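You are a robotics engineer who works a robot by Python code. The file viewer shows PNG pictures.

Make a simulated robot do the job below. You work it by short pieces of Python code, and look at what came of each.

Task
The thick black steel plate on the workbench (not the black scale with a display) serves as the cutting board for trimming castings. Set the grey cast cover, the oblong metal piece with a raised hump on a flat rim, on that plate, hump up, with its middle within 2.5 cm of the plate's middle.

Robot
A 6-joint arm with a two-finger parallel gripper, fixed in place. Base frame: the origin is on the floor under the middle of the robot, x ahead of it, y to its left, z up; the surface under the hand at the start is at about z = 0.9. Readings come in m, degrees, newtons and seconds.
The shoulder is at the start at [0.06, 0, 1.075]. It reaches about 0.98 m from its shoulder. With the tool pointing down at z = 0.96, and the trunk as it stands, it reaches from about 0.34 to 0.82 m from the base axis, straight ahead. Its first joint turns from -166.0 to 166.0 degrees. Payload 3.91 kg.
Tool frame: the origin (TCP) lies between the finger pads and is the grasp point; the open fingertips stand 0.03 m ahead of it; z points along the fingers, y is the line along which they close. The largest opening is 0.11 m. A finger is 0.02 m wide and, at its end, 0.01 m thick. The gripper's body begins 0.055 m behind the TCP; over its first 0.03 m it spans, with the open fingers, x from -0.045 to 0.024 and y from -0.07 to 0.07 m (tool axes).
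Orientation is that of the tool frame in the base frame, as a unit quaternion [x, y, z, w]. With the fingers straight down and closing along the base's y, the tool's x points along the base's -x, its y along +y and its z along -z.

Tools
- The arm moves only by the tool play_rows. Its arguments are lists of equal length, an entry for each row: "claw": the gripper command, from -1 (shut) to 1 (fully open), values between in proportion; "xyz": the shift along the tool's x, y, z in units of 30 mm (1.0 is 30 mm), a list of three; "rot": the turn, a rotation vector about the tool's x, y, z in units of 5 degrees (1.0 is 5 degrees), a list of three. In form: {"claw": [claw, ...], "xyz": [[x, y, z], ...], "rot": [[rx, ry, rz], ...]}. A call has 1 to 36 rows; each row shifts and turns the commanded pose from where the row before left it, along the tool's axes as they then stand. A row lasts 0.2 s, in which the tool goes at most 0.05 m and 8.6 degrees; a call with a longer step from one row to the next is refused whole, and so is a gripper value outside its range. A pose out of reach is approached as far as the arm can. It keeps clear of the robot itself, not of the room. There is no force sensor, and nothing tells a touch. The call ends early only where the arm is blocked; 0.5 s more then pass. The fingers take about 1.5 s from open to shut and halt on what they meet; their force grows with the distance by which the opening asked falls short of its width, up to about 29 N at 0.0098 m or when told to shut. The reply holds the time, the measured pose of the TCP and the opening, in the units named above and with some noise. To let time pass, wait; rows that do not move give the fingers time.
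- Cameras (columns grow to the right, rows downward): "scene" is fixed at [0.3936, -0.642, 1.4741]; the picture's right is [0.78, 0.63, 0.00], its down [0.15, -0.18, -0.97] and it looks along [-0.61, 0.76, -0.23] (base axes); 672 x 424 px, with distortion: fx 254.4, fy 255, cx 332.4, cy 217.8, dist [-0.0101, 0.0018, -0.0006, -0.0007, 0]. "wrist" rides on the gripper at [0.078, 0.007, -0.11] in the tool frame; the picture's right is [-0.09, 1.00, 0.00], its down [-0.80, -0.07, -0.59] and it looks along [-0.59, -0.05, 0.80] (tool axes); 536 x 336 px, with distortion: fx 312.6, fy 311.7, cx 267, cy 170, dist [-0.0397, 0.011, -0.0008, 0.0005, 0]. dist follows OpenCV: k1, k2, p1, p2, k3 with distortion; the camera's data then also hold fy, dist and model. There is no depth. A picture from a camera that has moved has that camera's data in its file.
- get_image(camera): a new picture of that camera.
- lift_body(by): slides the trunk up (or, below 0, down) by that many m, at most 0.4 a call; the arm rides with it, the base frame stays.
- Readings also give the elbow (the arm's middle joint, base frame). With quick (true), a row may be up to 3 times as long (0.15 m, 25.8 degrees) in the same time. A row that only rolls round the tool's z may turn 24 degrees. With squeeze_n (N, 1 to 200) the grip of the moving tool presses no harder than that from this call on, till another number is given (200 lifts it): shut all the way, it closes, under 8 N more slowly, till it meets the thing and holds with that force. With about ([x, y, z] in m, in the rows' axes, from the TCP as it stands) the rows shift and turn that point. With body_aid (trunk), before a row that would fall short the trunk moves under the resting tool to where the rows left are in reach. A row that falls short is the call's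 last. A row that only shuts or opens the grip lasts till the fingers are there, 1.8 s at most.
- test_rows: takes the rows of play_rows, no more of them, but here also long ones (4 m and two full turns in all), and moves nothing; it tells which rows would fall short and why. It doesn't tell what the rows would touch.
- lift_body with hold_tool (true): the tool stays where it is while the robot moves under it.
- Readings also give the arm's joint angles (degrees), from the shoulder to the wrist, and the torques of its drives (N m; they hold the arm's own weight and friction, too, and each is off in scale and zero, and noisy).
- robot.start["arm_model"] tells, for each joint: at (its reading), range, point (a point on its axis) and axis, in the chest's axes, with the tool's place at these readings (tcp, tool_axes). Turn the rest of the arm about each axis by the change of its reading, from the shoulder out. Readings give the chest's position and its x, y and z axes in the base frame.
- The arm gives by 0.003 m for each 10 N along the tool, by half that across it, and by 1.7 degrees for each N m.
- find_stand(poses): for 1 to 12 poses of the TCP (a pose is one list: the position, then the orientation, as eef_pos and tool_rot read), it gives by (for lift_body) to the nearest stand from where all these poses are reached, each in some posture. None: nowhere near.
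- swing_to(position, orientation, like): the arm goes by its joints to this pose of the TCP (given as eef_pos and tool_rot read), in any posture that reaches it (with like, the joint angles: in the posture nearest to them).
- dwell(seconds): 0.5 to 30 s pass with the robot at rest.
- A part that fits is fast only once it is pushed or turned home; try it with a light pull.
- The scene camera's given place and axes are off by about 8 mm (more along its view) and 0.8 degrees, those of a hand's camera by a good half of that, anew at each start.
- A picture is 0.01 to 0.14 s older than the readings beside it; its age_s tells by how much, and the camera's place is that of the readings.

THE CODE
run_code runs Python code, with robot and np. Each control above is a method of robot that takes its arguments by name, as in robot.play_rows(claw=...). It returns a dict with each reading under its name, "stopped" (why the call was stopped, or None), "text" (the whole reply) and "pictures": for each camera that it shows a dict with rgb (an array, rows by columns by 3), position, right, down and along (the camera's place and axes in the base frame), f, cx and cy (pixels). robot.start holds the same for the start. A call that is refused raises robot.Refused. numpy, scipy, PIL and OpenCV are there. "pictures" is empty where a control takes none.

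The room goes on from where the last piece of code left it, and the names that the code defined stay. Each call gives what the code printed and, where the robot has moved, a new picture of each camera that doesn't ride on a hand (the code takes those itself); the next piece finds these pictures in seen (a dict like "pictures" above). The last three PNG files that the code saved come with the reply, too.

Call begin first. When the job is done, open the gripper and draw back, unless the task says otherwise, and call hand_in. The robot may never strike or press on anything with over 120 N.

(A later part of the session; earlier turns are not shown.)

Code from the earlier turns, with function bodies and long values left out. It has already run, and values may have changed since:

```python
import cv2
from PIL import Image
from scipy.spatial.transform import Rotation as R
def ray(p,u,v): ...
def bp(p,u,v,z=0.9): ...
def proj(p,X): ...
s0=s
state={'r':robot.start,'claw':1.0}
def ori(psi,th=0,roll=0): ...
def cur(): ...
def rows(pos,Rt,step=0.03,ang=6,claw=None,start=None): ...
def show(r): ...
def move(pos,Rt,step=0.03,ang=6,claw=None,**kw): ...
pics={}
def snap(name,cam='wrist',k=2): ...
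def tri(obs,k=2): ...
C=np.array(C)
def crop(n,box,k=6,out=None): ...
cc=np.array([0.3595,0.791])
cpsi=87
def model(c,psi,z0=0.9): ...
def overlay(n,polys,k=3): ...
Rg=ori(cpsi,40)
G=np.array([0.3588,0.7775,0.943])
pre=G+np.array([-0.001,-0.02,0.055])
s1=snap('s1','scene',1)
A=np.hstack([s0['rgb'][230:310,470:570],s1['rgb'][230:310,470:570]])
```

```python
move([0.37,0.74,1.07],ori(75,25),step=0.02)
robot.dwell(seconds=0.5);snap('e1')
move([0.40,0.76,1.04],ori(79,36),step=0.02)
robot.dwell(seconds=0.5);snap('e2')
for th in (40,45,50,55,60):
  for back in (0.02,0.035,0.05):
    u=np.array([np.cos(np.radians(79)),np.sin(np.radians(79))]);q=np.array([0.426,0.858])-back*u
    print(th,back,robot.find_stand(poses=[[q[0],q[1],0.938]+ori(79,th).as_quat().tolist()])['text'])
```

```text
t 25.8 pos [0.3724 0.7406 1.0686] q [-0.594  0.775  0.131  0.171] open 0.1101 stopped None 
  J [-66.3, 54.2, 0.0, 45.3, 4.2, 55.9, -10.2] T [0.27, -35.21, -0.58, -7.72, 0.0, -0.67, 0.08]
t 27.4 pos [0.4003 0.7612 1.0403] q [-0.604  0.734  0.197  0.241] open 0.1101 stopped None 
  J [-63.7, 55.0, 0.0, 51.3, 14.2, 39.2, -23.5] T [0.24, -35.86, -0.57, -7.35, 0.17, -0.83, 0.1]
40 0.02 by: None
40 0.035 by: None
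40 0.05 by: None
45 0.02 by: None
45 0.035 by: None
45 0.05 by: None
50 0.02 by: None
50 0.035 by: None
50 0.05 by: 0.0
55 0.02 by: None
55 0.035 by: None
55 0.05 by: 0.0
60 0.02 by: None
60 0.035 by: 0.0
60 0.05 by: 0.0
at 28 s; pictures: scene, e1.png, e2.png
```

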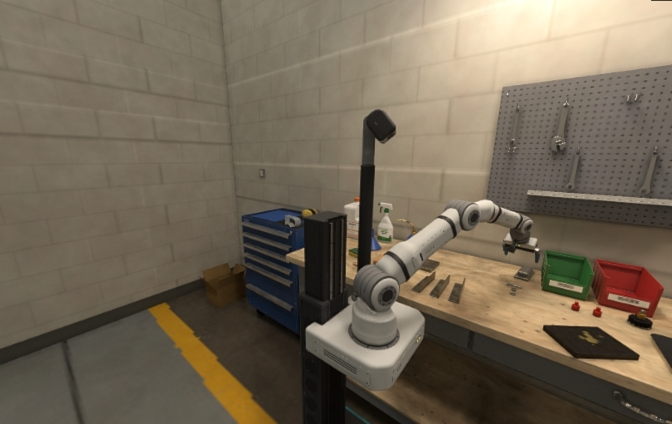

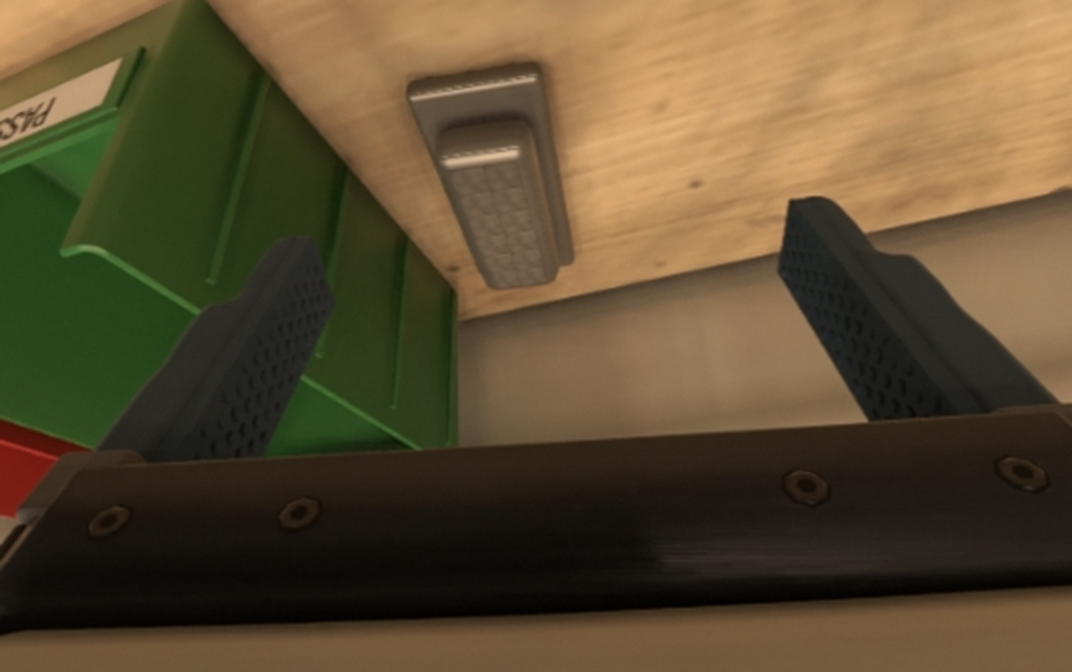

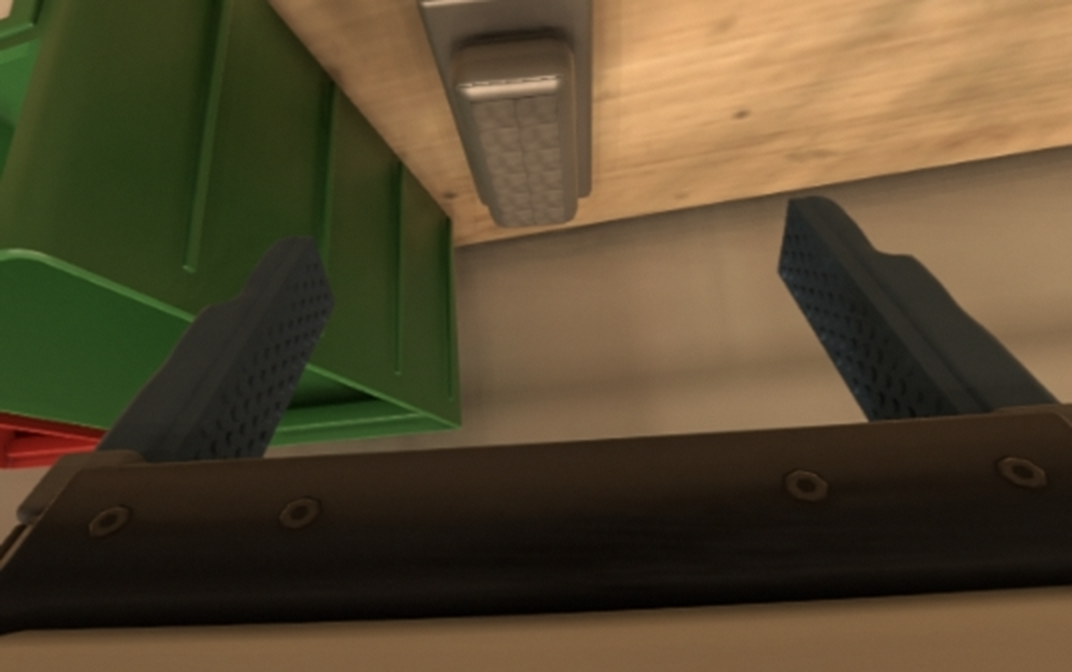

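```python
for n,o in dict(
 rimNR=dict(d2=(258,95),e1=(408,97)),
 rimNL=dict(d2=(446,95),e1=(541,75)),
 rimFL=dict(d2=(465,254),e1=(573,264),e2=(590,195)),
 humpNR=dict(d2=(316,198),e1=(447,168),e2=(468,100)),
 humpNL=dict(d2=(411,197),e1=(518,159),e2=(558,93)),
 knot=dict(d2=(613,194),e1=(695,184),e2=(741,114)),
 bintop=dict(c2=(48,399),c3=(40,438),c1=(165,280),e1=(95,248),e2=(35,254)),
 rib1=dict(e1=(211,281),e2=(189,269)),
 rib3=dict(e1=(394,407),e2=(399,373)),
 binfar=dict(e1=(455,290),e2=(452,219),c2=(380,393),c3=(441,401)),
 ).items():
    X,e=tri(o);print(n,X.round(4),e)
for n,uvs in dict(d2=[(258,95),(446,95),(465,254)],e1=[(408,97),(541,75),(573,264)]).items():
    print(n,[bp(pics[n],u/2,v/2,0.91).round(4) for u,v in uvs])
u=np.array([np.cos(np.radians(79)),np.sin(np.radians(79))])
for th in (40,45,50,55):
  for back in (0.015,0.025,0.035,0.05):
    q=np.array([0.426,0.858])-back*u
    print(th,back,robot.test_rows(**rows([q[0],q[1],0.938],ori(79,th)))['text'][:200])
```

```text
rimNR [0.4442 0.7893 0.9078] [0.4, 0.4]
rimNL [0.3857 0.7987 0.9097] [0.5, 0.5]
rimFL [0.4109 0.9346 0.9096] [0.6, 1.3, 1.6]
humpNR [0.4337 0.81   0.9349] [0.5, 0.5, 0.8]
humpNL [0.4025 0.8161 0.9354] [0.9, 0.5, 1.2]
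knot [0.3315 0.9025 0.8995] [1.0, 0.8, 1.4]
bintop [0.4978 0.7206 1.0247] [1.8, 1.3, 1.3, 1.5, 1.5]
rib1 [0.4929 0.7568 1.0129] [0.3, 0.3]
rib3 [0.4916 0.8741 1.0141] [0.8, 0.8]
binfar [0.4976 0.9485 0.9014] [2.1, 2.7, 1.7, 2.7]
d2 [array([0.4428, 0.7865, 0.91  ]), array([0.386 , 0.7985, 0.91  ]), array([0.4109, 0.9335, 0.91  ])]
e1 [array([0.4427, 0.7882, 0.91  ]), array([0.385 , 0.7988, 0.91  ]), array([0.4119, 0.936 , 0.91  ])]
40 0.015 would fall short: row 5 (row 5: the arm is stretched; short by 0.026 m and 1.0 degrees; no clear posture reaches the last pose from here; with body_aid the robot looks for a place from which the rows 
40 0.025 would fall short: row 5 (row 5: the arm is stretched; short by 0.012 m and 0.0 degrees; no clear posture reaches the last pose from here; with body_aid the robot looks for a place from which the rows 
40 0.035 every row is in reach
40 0.05 every row is in reach
45 0.015 would fall short: row 5 (row 5: the arm is stretched; short by 0.006 m and 0.0 degrees; no clear posture reaches the last pose from here; with body_aid the robot looks for a place from which the rows 
45 0.025 every row is in reach
45 0.035 every row is in reach
45 0.05 every row is in reach
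50 0.015 every row is in reach
50 0.025 every row is in reach
50 0.035 every row is in reach
50 0.05 every row is in reach
55 0.015 every row is in reach
55 0.025 every row is in reach
55 0.035 every row is in reach
55 0.05 every row is in reach
at 28 s; pictures: scene
```

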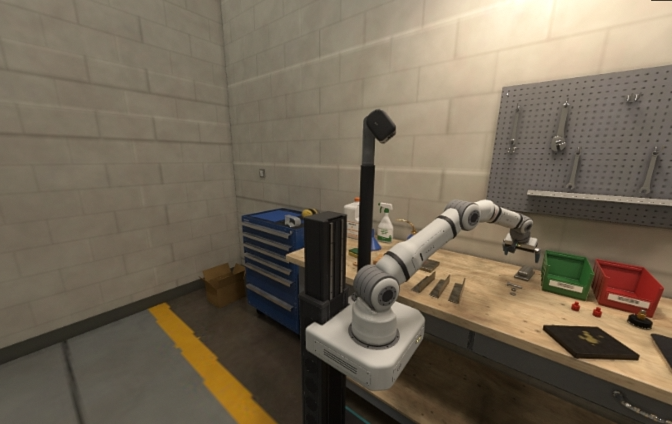

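```python
cc=np.array([0.4272,0.8610]);cpsi=79.2
u3=np.array([np.cos(np.radians(cpsi)),np.sin(np.radians(cpsi)),0])
def grip(c,n=1,**kw):
    state['claw']=c
    r=robot.play_rows(claw=[c]*n,xyz=[[0,0,0]]*n,rot=[[0,0,0]]*n,**kw);state['r']=r;show(r);return r
grip(0.22,3)
Rg=ori(cpsi,50)
G=np.r_[cc,0.940]-0.024*u3
pre=G-0.05*u3+[0,0,0.055]
print(G,pre,robot.test_rows(**rows(pre,Rg))['text'])
move(pre,Rg,step=0.015,ang=4)
robot.dwell(seconds=0.5)
snap('f1');overlay('f1',model(cc,cpsi),2)
s1=snap('s1','scene',1)
Image.fromarray(s1['rgb'][220:310,470:590]).resize((1200,900),Image.BICUBIC).save('cmp.png')
```

```text
t 29.5 pos [0.4007 0.7615 1.0405] q [-0.604  0.734  0.197  0.241] open 0.0673 stopped None 
  J [-63.7, 55.0, 0.0, 51.2, 14.1, 39.4, -23.4] T [0.25, -36.05, -0.42, -7.55, 0.21, -0.75, 0.05]
[0.42270285 0.83742511 0.94      ] [0.41333378 0.78831074 0.995     ] every row is in reach
t 30.8 pos [0.4132 0.7876 0.9932] q [-0.58   0.698  0.268  0.324] open 0.0673 stopped None 
  J [-62.9, 58.6, 0.0, 56.8, 38.7, 20.1, -47.7] T [0.17, -37.24, -0.43, -7.4, 0.35, -0.79, 0.04]
at 31 s; pictures: scene, f1_o.png, s1.png, cmp.png
```

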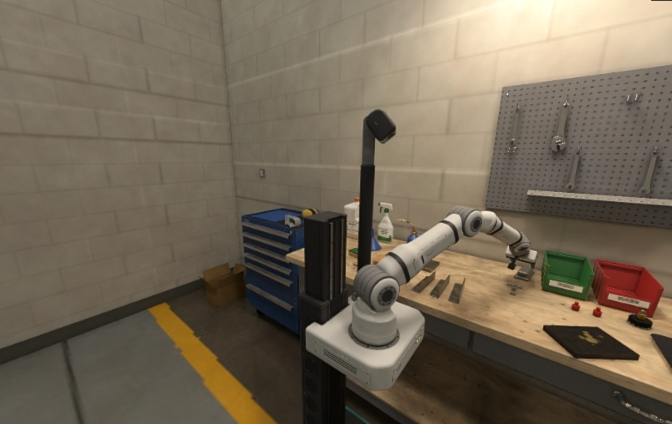

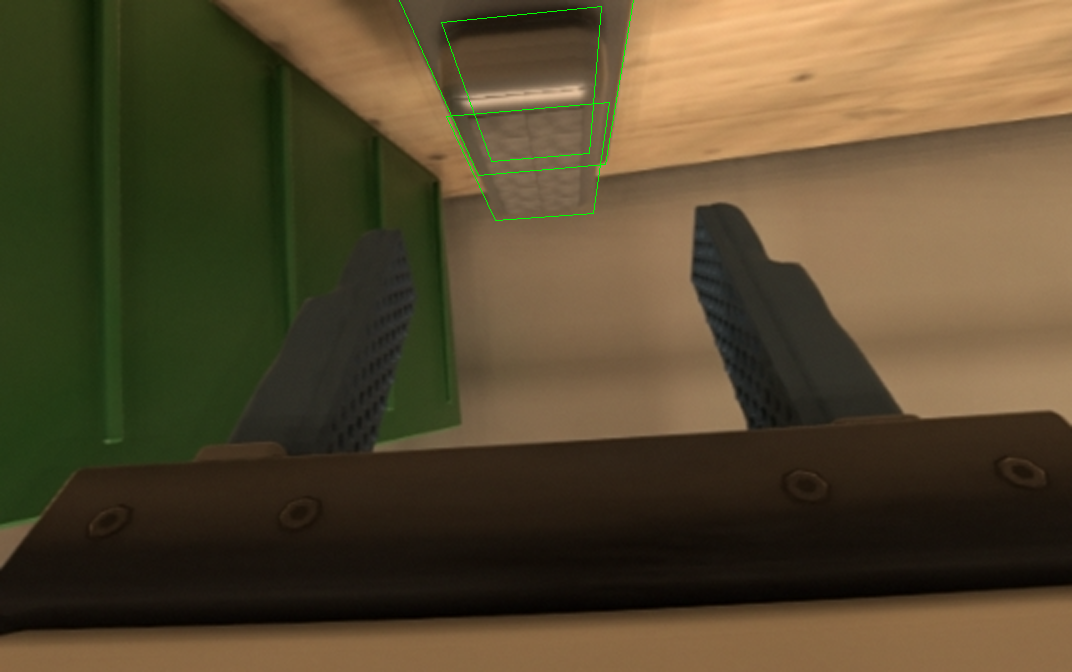

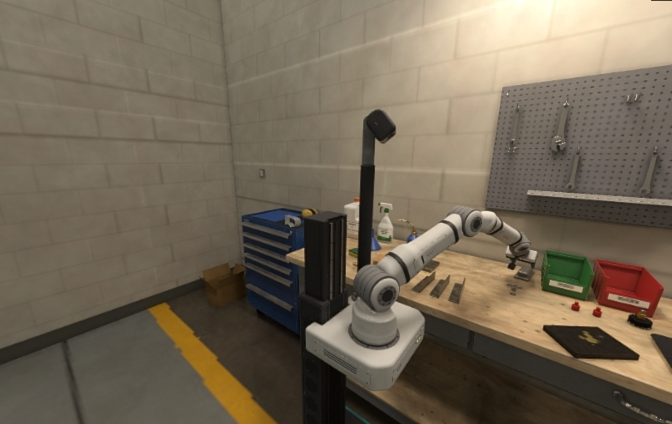

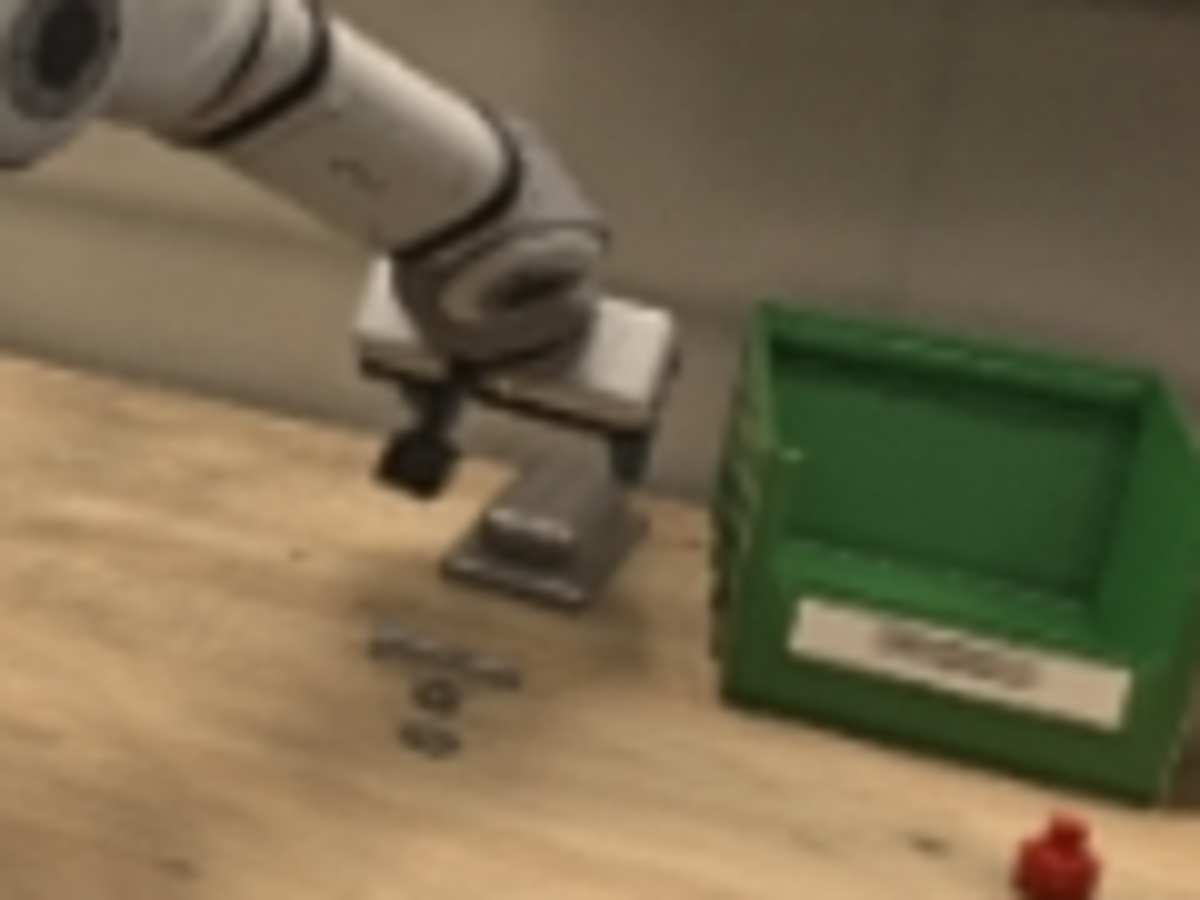

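```python
move(G-0.012*u3+[0,0,0.018],Rg,step=0.01,ang=4)
robot.dwell(seconds=0.5)
snap('f2');overlay('f2',model(cc,cpsi),2)
s1=pics['s1']=robot.get_image(camera='scene')['pictures']['scene']
Image.fromarray(s1['rgb'][220:310,470:590]).resize((1200,900),Image.BICUBIC).save('cmp.png')
```

```text
t 33.0 pos [0.4179 0.8249 0.9589] q [-0.578  0.697  0.273  0.324] open 0.0673 stopped None 
  J [-63.8, 69.0, 0.0, 41.2, 31.0, 23.9, -38.6] T [0.39, -38.85, -0.61, -7.41, 0.35, -0.92, 0.05]
at 34 s; pictures: scene, f2.png, f2_o.png, cmp.png
```

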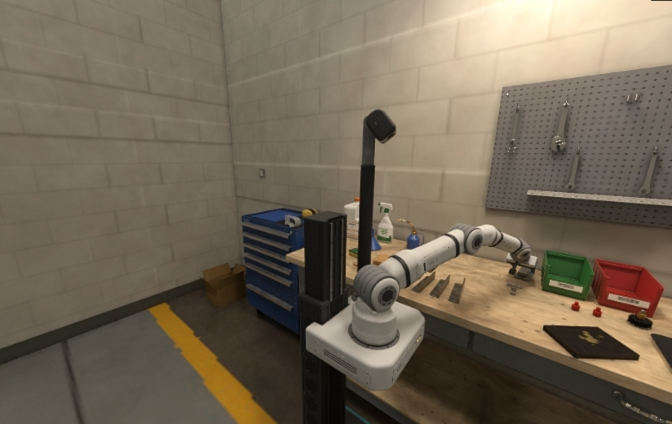

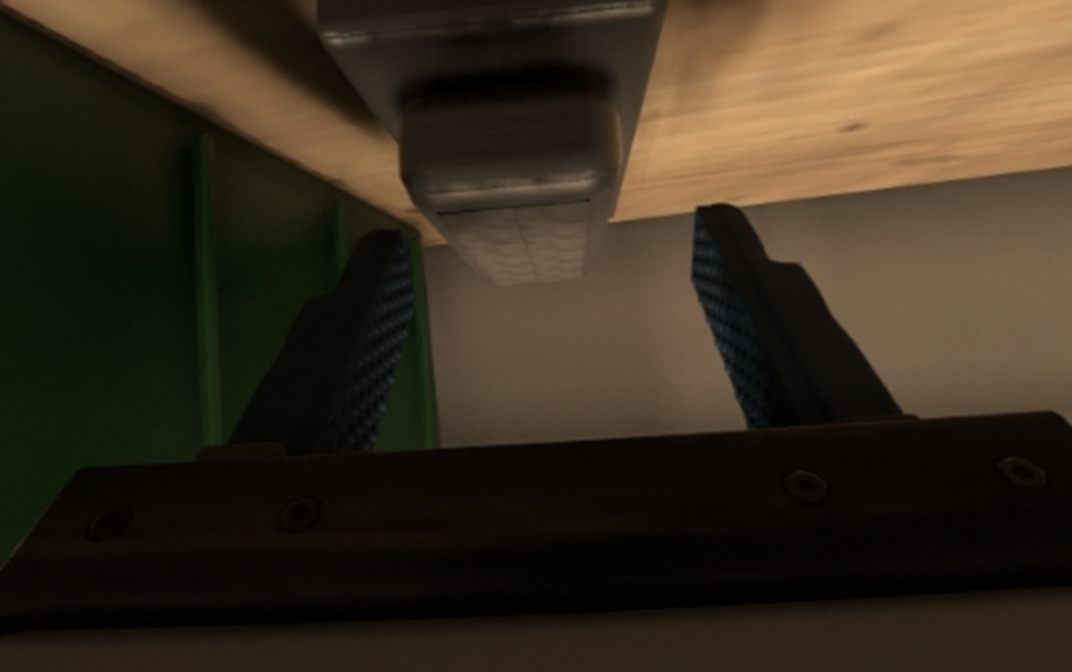

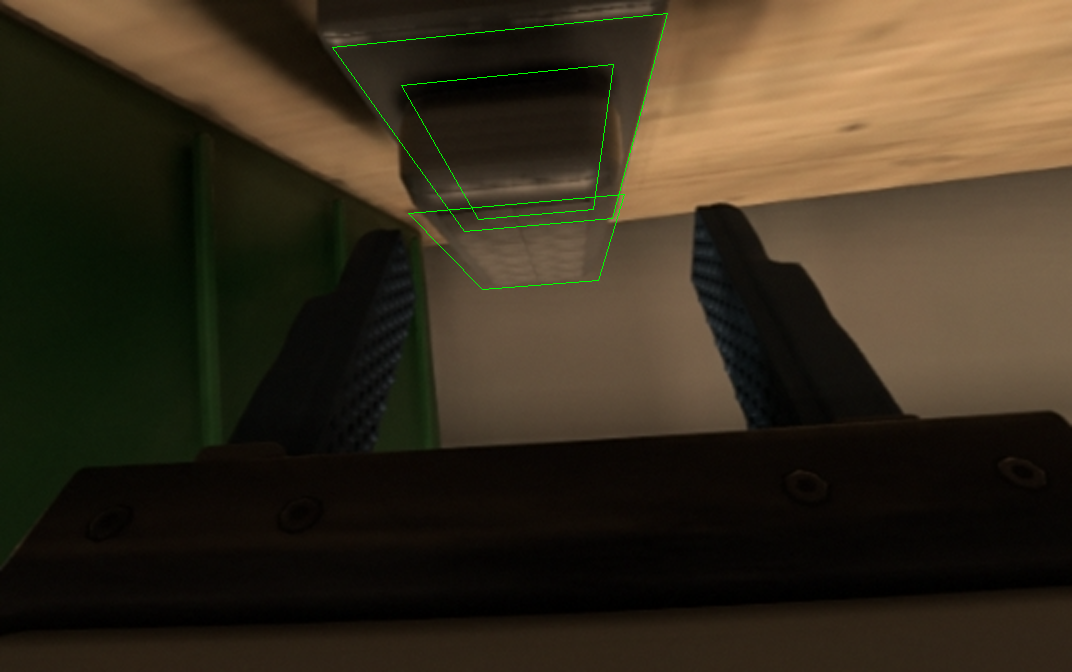

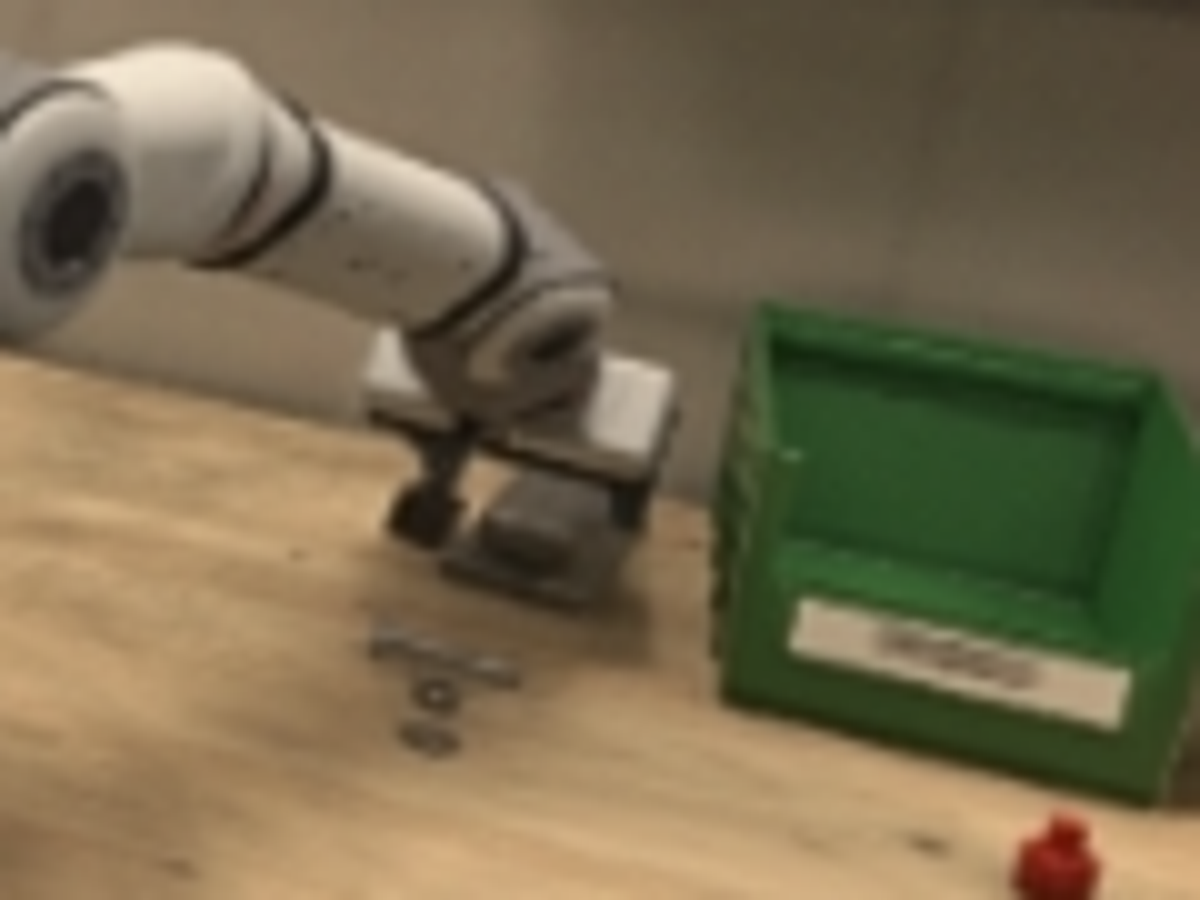

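```python
def mean_pose(n=3):
    rs=[robot.dwell(seconds=0.5) for _ in range(n)]
    r=dict(rs[-1]);r['eef_pos']=np.mean([x['eef_pos'] for x in rs],0);r['tool_rot']=R.from_quat([x['tool_rot'] for x in rs]).mean().as_quat()
    r['joint torques']=np.mean([x['joint torques'] for x in rs],0).round(2)
    state['r']=r;show(r);return r
mean_pose()
move(G+[0,0,0.0005],Rg,step=0.006,ang=4)
mean_pose()
snap('f3')
def tips():
    p,Rt=cur();w=state['r']['opening']/2
    return [p+Rt.apply([[0.01,s*w,0.03],[-0.01,s*w,0.03],[-0.01,s*w,0],[0.01,s*w,0]]) for s in(1,-1)]
pics['f3']['rgb']=(255*(pics['f3']['rgb']/255.)**0.6).astype(np.uint8)
overlay('f3',model(cc,cpsi)+tips(),2);print(np.round(tips(),4))
s1=pics['s1']=robot.get_image(camera='scene')['pictures']['scene']
Image.fromarray(s1['rgb'][220:310,470:590]).resize((1200,900),Image.BICUBIC).save('cmp.png')
```

```text
t 35.0 pos [0.4179 0.8257 0.9591] q [ 0.578 -0.697 -0.273 -0.324] open 0.0673 stopped None 
  J [-63.8, 69.1, 0.0, 41.1, 31.0, 23.9, -38.6] T [  0.36 -38.74  -0.5   -7.71   0.28  -0.82   0.06]
t 36.3 pos [0.4235 0.8369 0.9413] q [-0.576  0.699  0.267  0.328] open 0.0673 stopped None 
  J [-64.1, 74.1, 0.0, 33.5, 26.2, 25.7, -33.8] T [0.06, -39.69, -0.59, -7.44, 0.36, -0.97, 0.03]
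t 37.8 pos [0.4235 0.837  0.941 ] q [ 0.576 -0.699 -0.267 -0.328] open 0.0673 stopped None 
  J [-64.1, 74.0, 0.0, 33.5, 26.3, 25.6, -33.9] T [  0.35 -39.46  -0.51  -7.77   0.26  -0.86   0.05]
[[[0.3938 0.8597 0.9139]
  [0.3962 0.8724 0.9292]
  [0.3917 0.8498 0.9485]
  [0.3893 0.8372 0.9331]]

 [[0.4598 0.8467 0.9142]
  [0.4623 0.8594 0.9295]
  [0.4577 0.8368 0.9488]
  [0.4553 0.8242 0.9335]]]
at 38 s; pictures: scene, f3.png, f3_o.png, cmp.png
```

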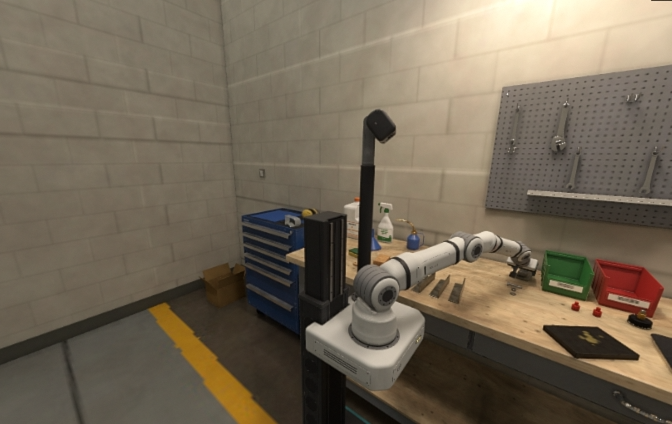

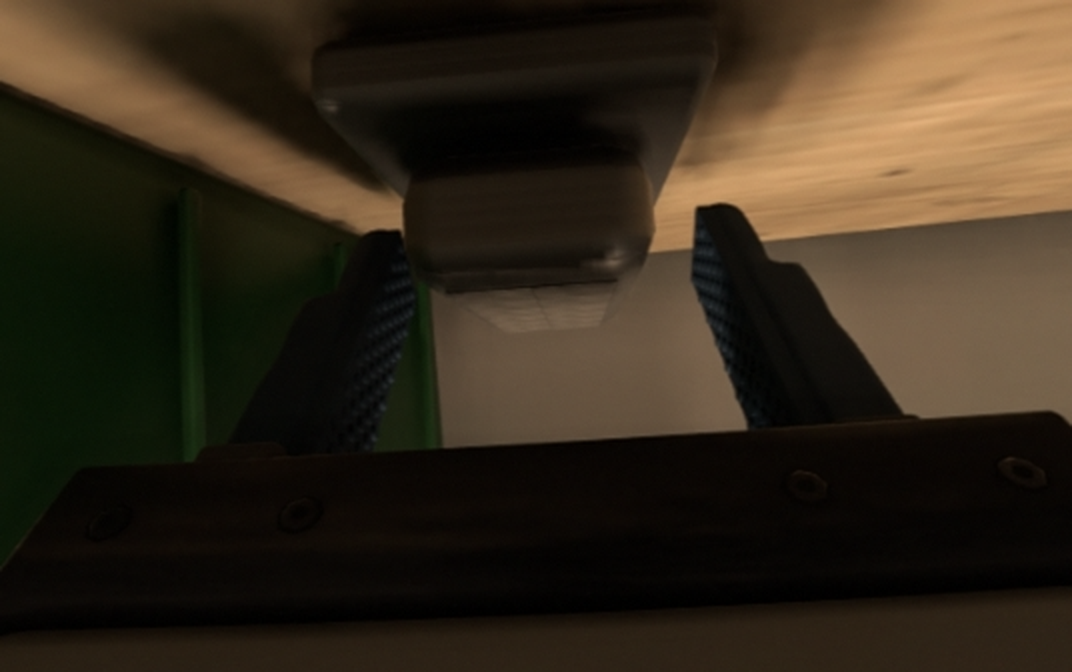

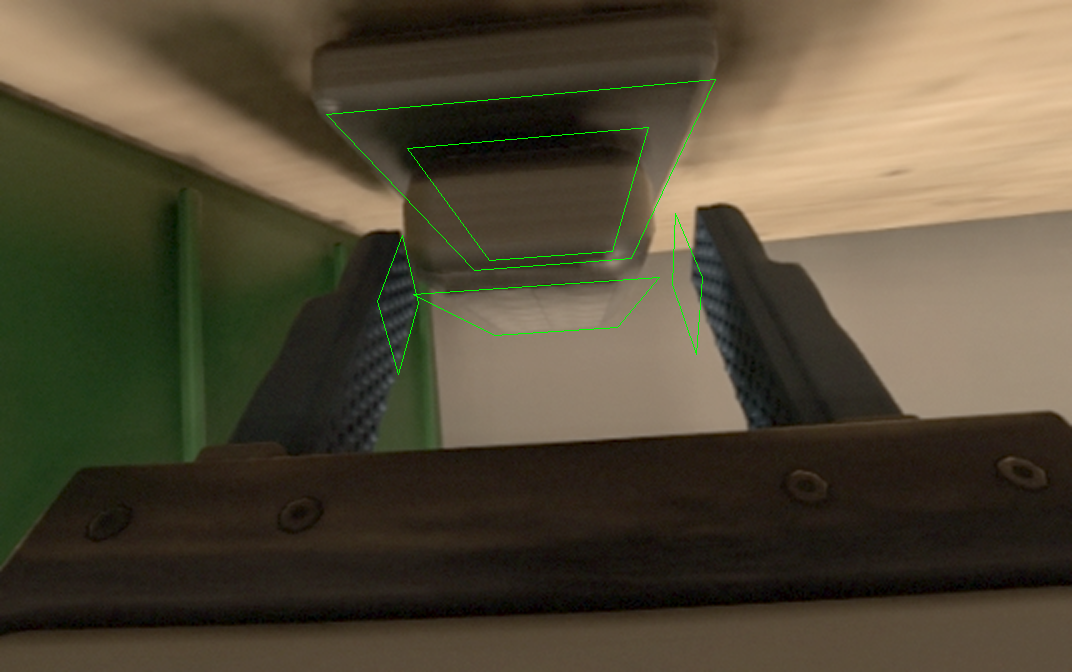

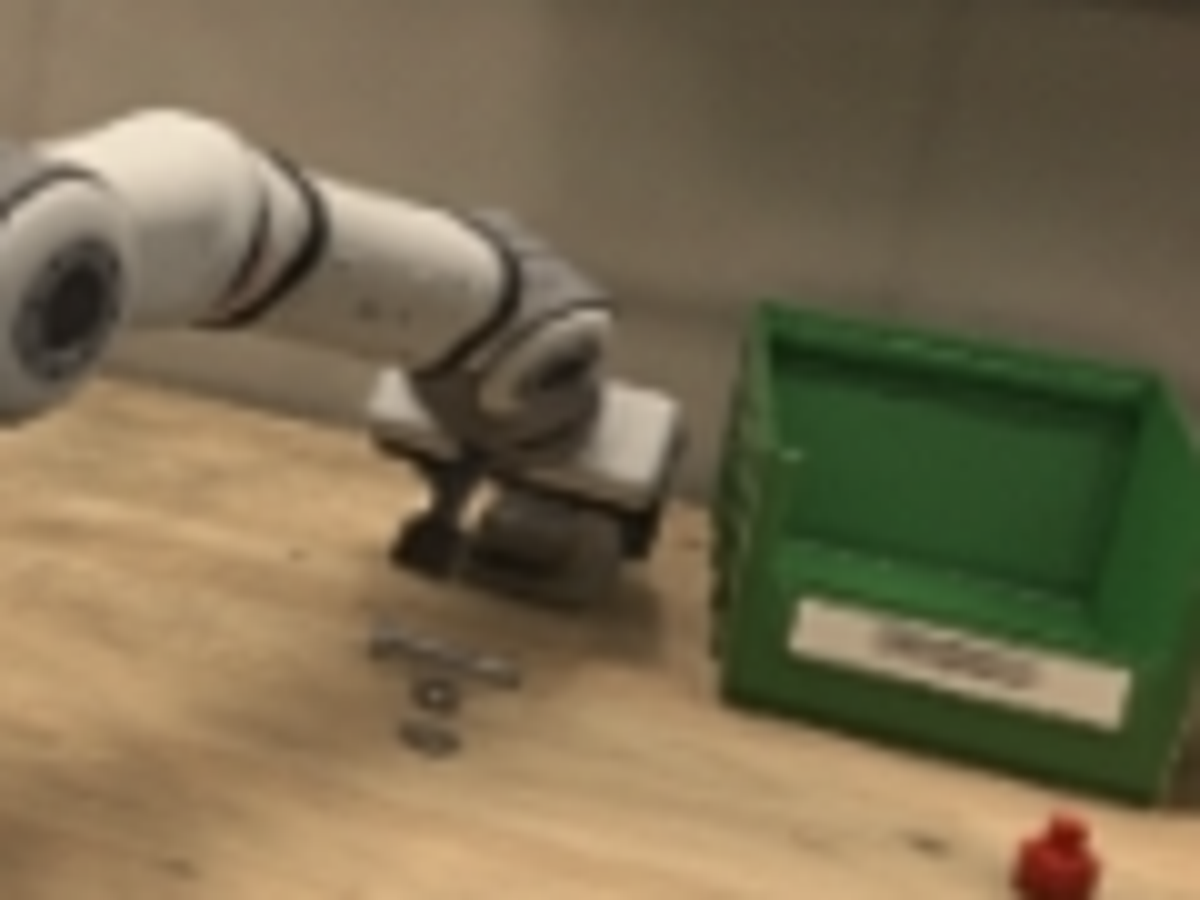

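```python
r=robot.play_rows(claw=[0.22],xyz=[[0,-0.0015/0.03,0]],rot=[[0,0,0]]);state['r']=r
grip(-1,1,squeeze_n=200)
grip(-1,3)
rg=mean_pose()
def snapg(n,g=0.6):
    p=robot.get_image(camera='wrist')['pictures']['wrist'];pics[n]=p
    Image.fromarray((255*(p['rgb']/255.)**g).astype(np.uint8)).resize((1072,672),Image.LANCZOS).save(n+'.png');return p
snapg('g1')
pg,Rgm=cur()
if 0.034<rg['opening']<0.05:
    move(pg+[0,0,0.02]-0.004*u3,Rgm,step=0.005)
    mean_pose()
    snapg('g2')
```

```text
t 39.5 pos [0.4264 0.8378 0.9408] q [-0.577  0.698  0.268  0.329] open 0.0441 stopped None 
  J [-63.9, 74.5, 0.0, 32.8, 26.4, 26.0, -34.0] T [0.48, -38.56, -0.59, -8.01, -0.03, -0.78, 0.16]
t 40.2 pos [0.4263 0.8379 0.9408] q [-0.577  0.698  0.268  0.328] open 0.0441 stopped None 
  J [-63.9, 74.5, 0.0, 32.7, 26.4, 26.1, -34.0] T [0.66, -39.06, -0.41, -7.36, -0.12, -0.72, 0.16]
t 41.7 pos [0.4264 0.8379 0.9408] q [-0.577  0.698  0.268  0.329] open 0.0437 stopped None 
  J [-63.9, 74.5, 0.0, 32.8, 26.7, 26.0, -34.2] T [  0.6  -38.54  -0.5   -7.52   0.18  -0.7    0.  ]
t 43.2 pos [0.4241 0.8325 0.9621] q [-0.576  0.7    0.266  0.328] open 0.0437 stopped None 
  J [-63.8, 71.3, 0.0, 35.9, 26.1, 26.3, -33.8] T [0.15, -43.16, -0.51, -9.79, 0.42, -1.59, 0.07]
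t 44.7 pos [0.424  0.832  0.9619] q [ 0.577 -0.7   -0.265 -0.327] open 0.0437 stopped None 
  J [-63.8, 71.3, 0.0, 35.9, 26.1, 26.3, -33.8] T [  0.3  -43.82  -0.53  -9.79   0.48  -1.59   0.06]
at 45 s; pictures: scene, g1.png, g2.png
```

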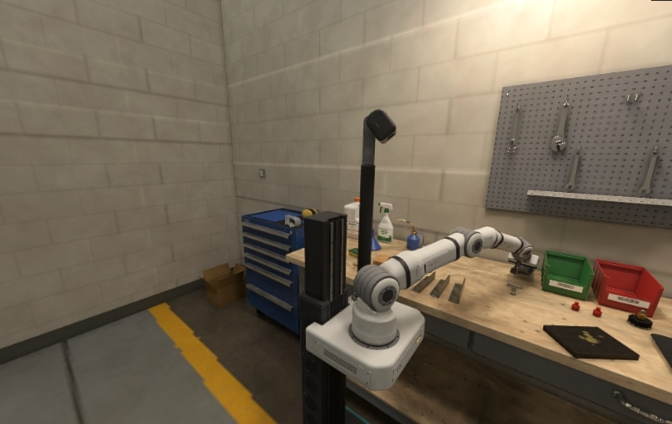

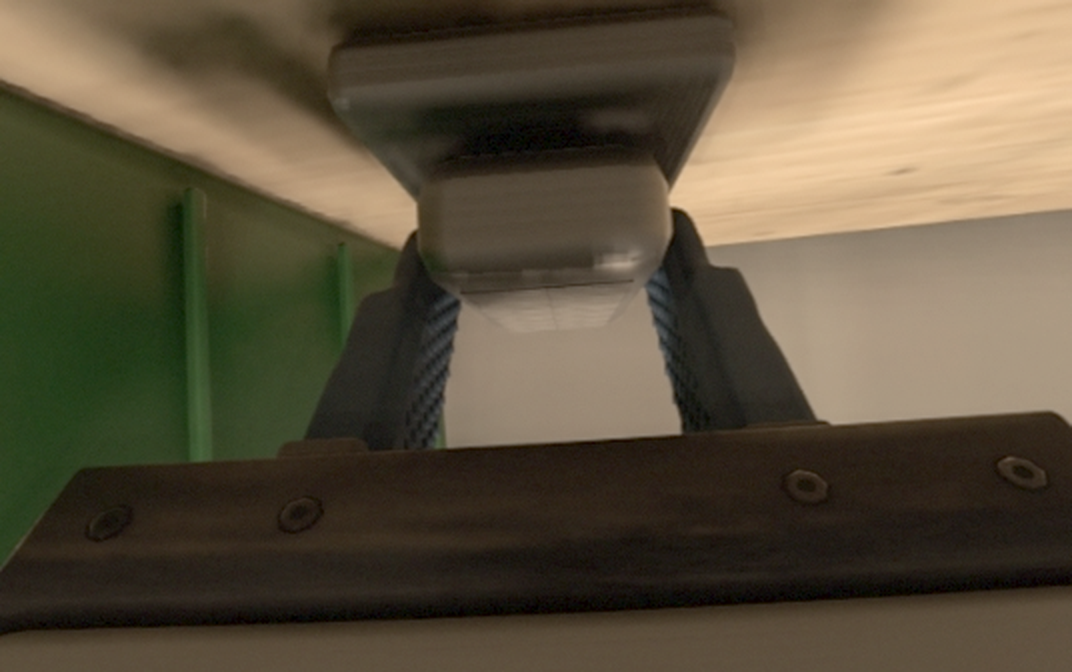

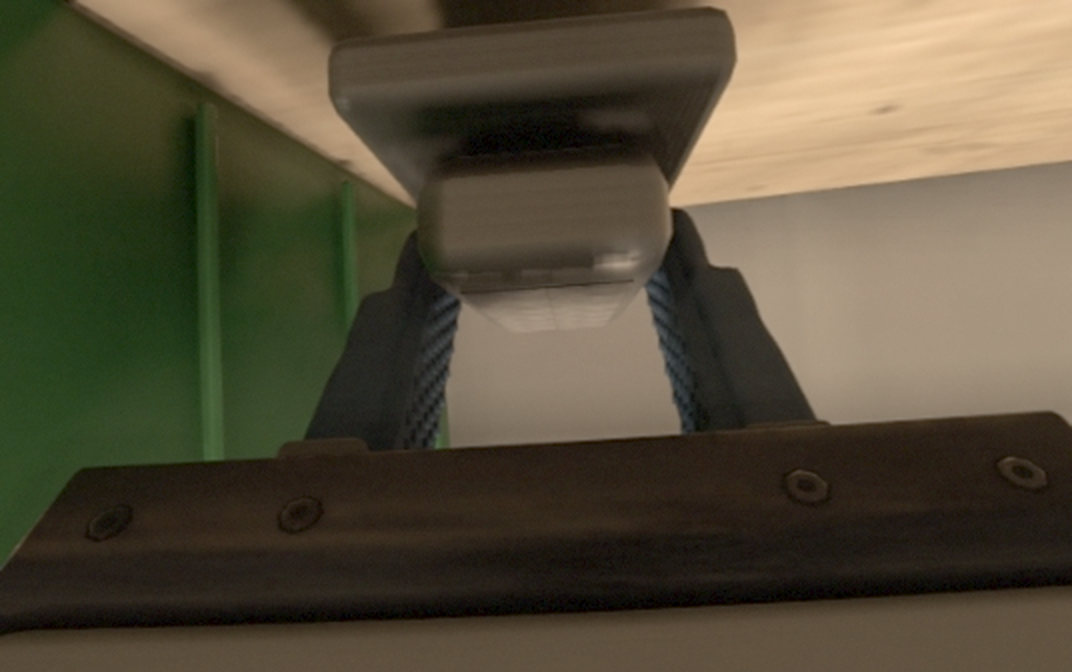

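```python
off=Rgm.inv().apply(np.r_[cc,0.9]+[0.0005,0,0]-pg)   # cover's bottom middle in the tool frame
print('off',off)
move([0.395,0.76,1.02],Rg,step=0.015)
move([0.36,0.72,1.09],Rg,step=0.02)
snapg('g3')
from scipy.optimize import least_squares
am=robot.start['arm_model']
def fk(q):
    p=np.array(am['tcp']);M=R.from_matrix(np.array(am['tool_axes']).T)
    for i in range(6,-1,-1):
        if i==2: continue
        Ri=R.from_rotvec(np.array(am['axis'][i])*np.radians(q[i]-am['at'][i]));o=np.array(am['point'][i])
        p=Ri.apply(p-o)+o;M=Ri*M
    return p+np.array(state['r']['chest position']),M
def ik(pos,Rt,q0):
    idx=[0,1,3,4,5,6]
    def f(x):
        q=np.zeros(7);q[idx]=x;p,M=fk(q);return np.r_[(p-pos)*5,(M.inv()*Rt).as_rotvec()]
    s=least_squares(f,np.array(q0)[idx]);q=np.zeros(7);q[idx]=s.x;return q
print(fk(state['r']['joint angles'])[0])
pc=np.array([0.603,0.389,0.9])
def tcp_for(psi,z):
    Rt=ori(psi,50);o=Rt.apply(off);return np.array([pc[0]-o[0],pc[1]-o[1],z]),Rt
way=[(np.array([0.47,0.55,1.09]),ori(68,50)),tcp_for(50,1.06),tcp_for(48,0.99),tcp_for(46,0.96)]
q=np.array(state['r']['joint angles']);p0,R0=cur()
for p1,R1 in way:
    for t in np.linspace(0,1,6)[1:]:
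        q=ik(p0+(p1-p0)*t,R0*R.from_rotvec((R0.inv()*R1).as_rotvec()*t),q);print(q.round(0))
    print('--',p1.round(3));p0,R0=p1,R1
```

```text
off [0.01671511 0.00332535 0.04368007]
t 47.2 pos [0.3958 0.7604 1.019 ] q [-0.576  0.699  0.27   0.326] open 0.0437 stopped None 
  J [-63.3, 51.3, 0.0, 67.5, 45.0, 17.0, -53.9] T [0.53, -39.08, -0.57, -9.45, 0.42, -1.08, 0.06]
t 48.8 pos [0.3616 0.7197 1.0899] q [-0.579  0.698  0.27   0.324] open 0.0437 stopped None 
  J [-64.3, 39.1, 0.0, 78.6, 41.6, 17.5, -50.0] T [0.31, -34.59, -0.51, -9.42, 0.38, -1.23, 0.07]
[0.36074688 0.71840974 1.09146938]
[-62.  36.   0.  84.  48.  16. -57.]
[-59.  34.   0.  89.  54.  15. -64.]
[-56.  31.   0.  93.  61.  15. -71.]
[-52.  29.   0.  96.  67.  15. -78.]
[-49.  27.   0.  99.  72.  15. -84.]
-- [0.47 0.55 1.09]
[-46.  26.   0. 102.  79.  15. -91.]
[-42.  25.   0. 105.  85.  14. -97.]
[ -38.   25.    0.  107.   90.   15. -103.]
[ -34.   25.    0.  108.   95.   15. -108.]
[ -30.   25.    0.  109.   98.   15. -111.]
-- [0.591 0.369 1.06 ]
[ -30.   26.    0.  109.  105.   15. -119.]
[ -30.   28.    0.  110.  113.   15. -126.]
[ -31.   29.    0.  110.  120.   16. -132.]
[ -31.   30.    0.  111.  126.   17. -139.]
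[ -31.   32.    0.  111.  132.   18. -144.]
-- [0.59 0.37 0.99]
[ -31.   32.    0.  111.  134.   18. -147.]
[ -31.   33.    0.  112.  137.   18. -149.]
[ -31.   34.    0.  112.  140.   19. -152.]
[ -31.   34.    0.  112.  142.   19. -154.]
[ -32.   35.    0.  112.  145.   19. -156.]
-- [0.59 0.37 0.96]
at 49 s; pictures: scene, g3.png
```

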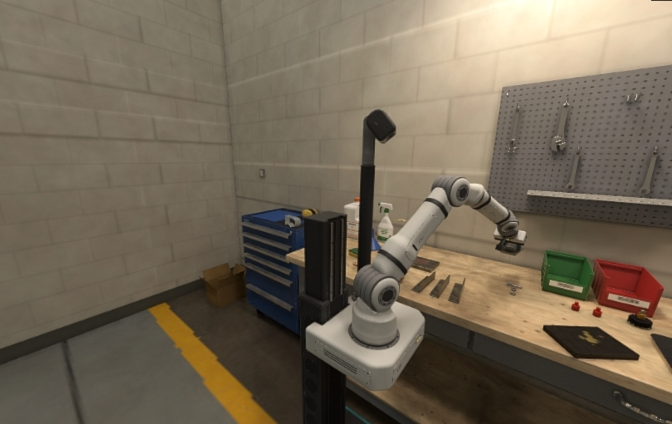

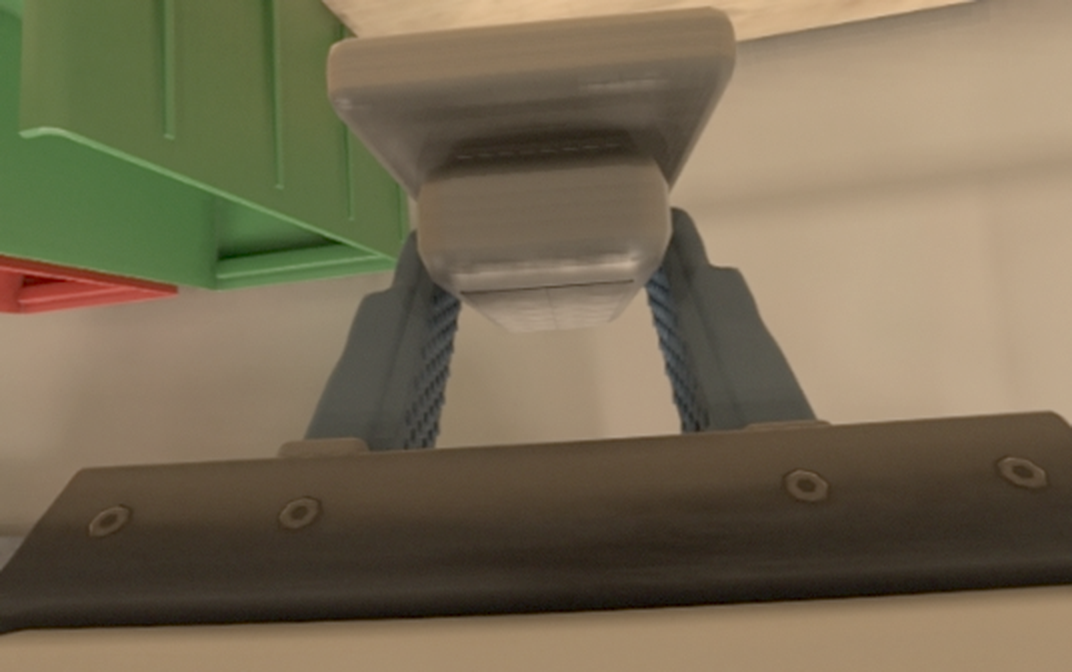

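```python
off[1]=0.001
move(*way[0],step=0.02,ang=3)
move(*tcp_for(50,1.06),step=0.02,ang=3)
move(*tcp_for(48,1.0),step=0.012,ang=3)
mean_pose()
snapg('h1',0.8);overlay('h1',[C],2)
s1=pics['s1']=robot.get_image(camera='scene')['pictures']['scene']
A=np.hstack([s0['rgb'][270:380,522:662],s1['rgb'][270:380,522:662]])
Image.fromarray(A).resize((1400,550),Image.BICUBIC).save('cmp.png')
```

```text
t 51.4 pos [0.47   0.5513 1.0911] q [-0.505  0.752  0.237  0.35 ] open 0.0437 stopped None 
  J [-49.2, 27.1, 0.0, 99.6, 72.1, 15.1, -83.7] T [0.41, -28.8, -0.54, -8.89, 0.4, -0.36, 0.09]
t 54.1 pos [0.586  0.37   1.0595] q [-0.384  0.82   0.178  0.384] open 0.0437 stopped None 
  J [-30.4, 24.8, 0.0, 109.7, 101.1, 15.2, -114.4] T [0.26, -27.45, -0.53, -8.14, 0.41, 0.58, 0.1]
t 55.7 pos [0.5903 0.3709 0.9994] q [-0.37   0.828  0.17   0.385] open 0.0437 stopped None 
  J [-30.8, 30.8, 0.0, 111.0, 127.8, 16.5, -140.4] T [0.41, -29.17, -0.61, -7.07, 0.25, 1.24, 0.1]
t 57.2 pos [0.5905 0.3709 0.9994] q [ 0.37  -0.828 -0.171 -0.385] open 0.0437 stopped None 
  J [-30.8, 30.8, 0.0, 111.0, 127.7, 16.5, -140.4] T [  0.36 -28.92  -0.51  -7.22   0.37   1.34   0.06]
at 57 s; pictures: scene, h1.png, h1_o.png, cmp.png
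```

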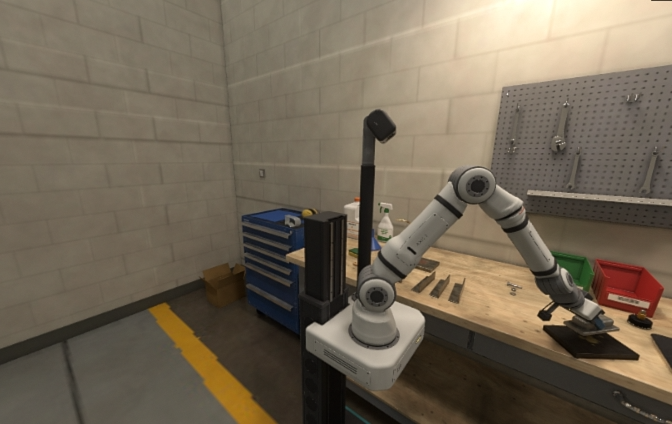

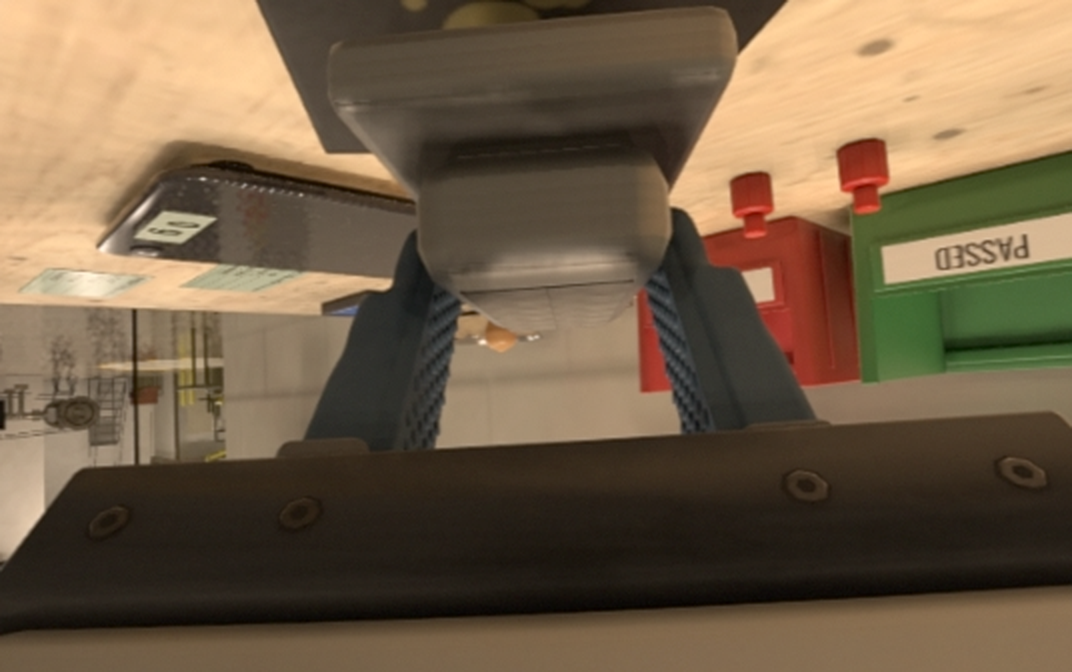

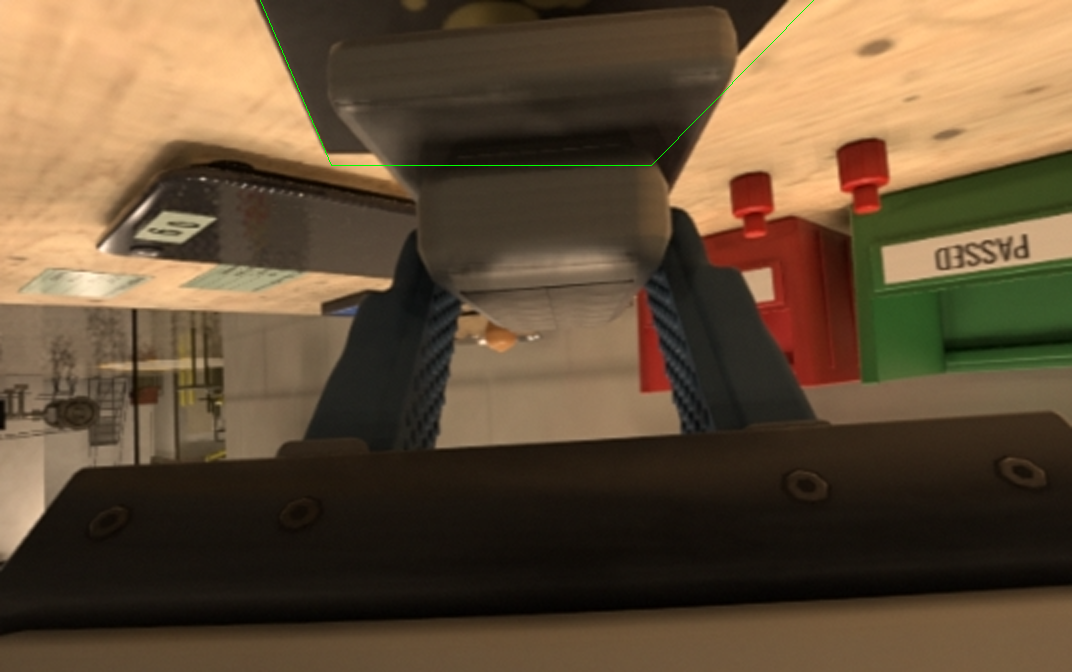

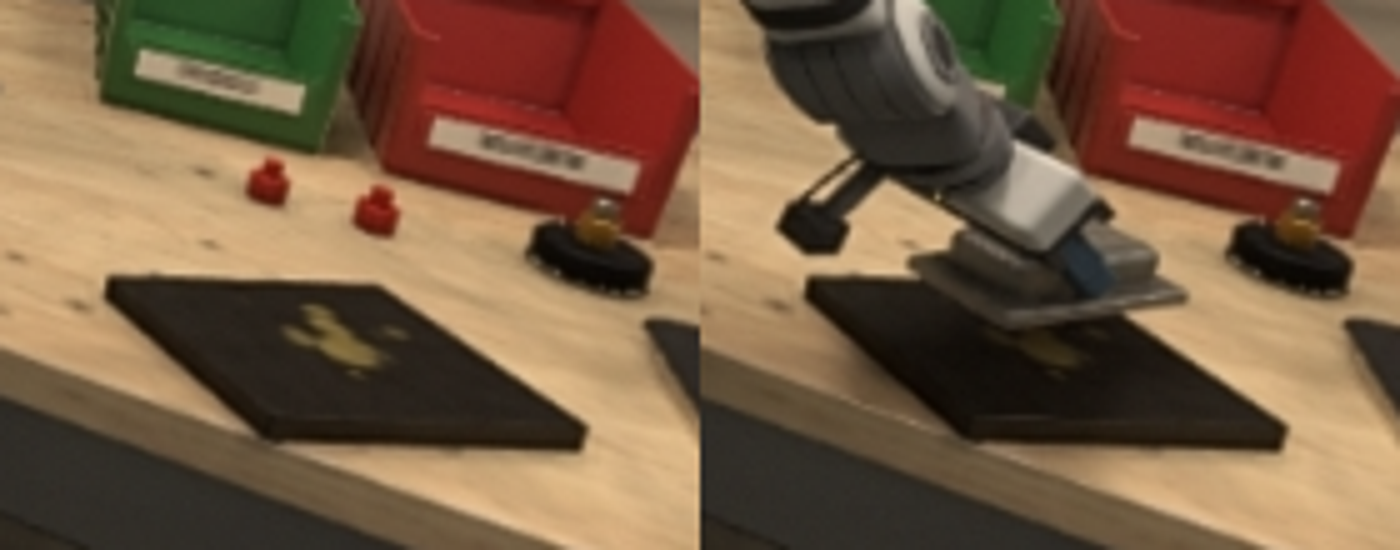

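```python
move(*tcp_for(46,0.969),step=0.008,ang=2)
base=mean_pose()
Tb=np.array(base['joint torques'])
Rt=cur()[1]
for i in range(11):
    d=Rt.inv().apply([0,0,-0.0015])/0.03
    r=robot.play_rows(claw=[-1],xyz=[d.tolist()],rot=[[0,0,0]])
    rs=[r,robot.dwell(seconds=0.5)]
    T=np.mean([x['joint torques'] for x in rs],0);state['r']=rs[-1]
    print(i,np.round(rs[-1]['eef_pos'],4),(T-Tb).round(2))
    if T[1]-Tb[1]>2.2 and abs(T[5]-Tb[5])>0.4: break
snapg('h2',0.7)
s1=pics['s1']=robot.get_image(camera='scene')['pictures']['scene']
Image.fromarray(s1['rgb'][280:380,522:662]).resize((1120,800),Image.BICUBIC).save('cmp.png')
```

```text
t 58.6 pos [0.5895 0.3737 0.968 ] q [-0.352  0.834  0.165  0.391] open 0.0437 stopped None 
  J [-31.8, 33.9, 0.0, 112.1, 144.4, 18.6, -154.9] T [0.05, -30.01, -0.52, -6.83, 0.28, 1.52, 0.09]
t 60.1 pos [0.5893 0.3738 0.9681] q [-0.351  0.835  0.165  0.39 ] open 0.0437 stopped None 
  J [-31.8, 33.9, 0.0, 112.0, 144.4, 18.5, -154.8] T [  0.26 -29.57  -0.51  -6.69   0.28   1.6    0.07]
0 [0.5885 0.3716 0.966 ] [-0.03 -0.05  0.01 -0.09 -0.05  0.02  0.  ]
1 [0.5888 0.3729 0.9659] [ 0.11 -0.15  0.01 -0.11 -0.03  0.02 -0.01]
2 [0.5908 0.3724 0.9647] [ 0.03 -0.04  0.    0.1   0.02  0.07 -0.02]
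3 [0.5898 0.3716 0.9618] [ 0.01  0.14 -0.05 -0.13 -0.05 -0.03 -0.01]
4 [0.5886 0.3726 0.9617] [ 0.12  0.05  0.    0.08  0.    0.04 -0.02]
5 [0.5886 0.3719 0.9598] [ 0.19  1.95  0.01  0.96 -0.07 -0.34  0.04]
6 [0.5882 0.3724 0.9597] [-0.57  5.42  0.01  2.27  0.01 -0.79 -0.03]
at 67 s; pictures: scene, h2.png, cmp.png
```

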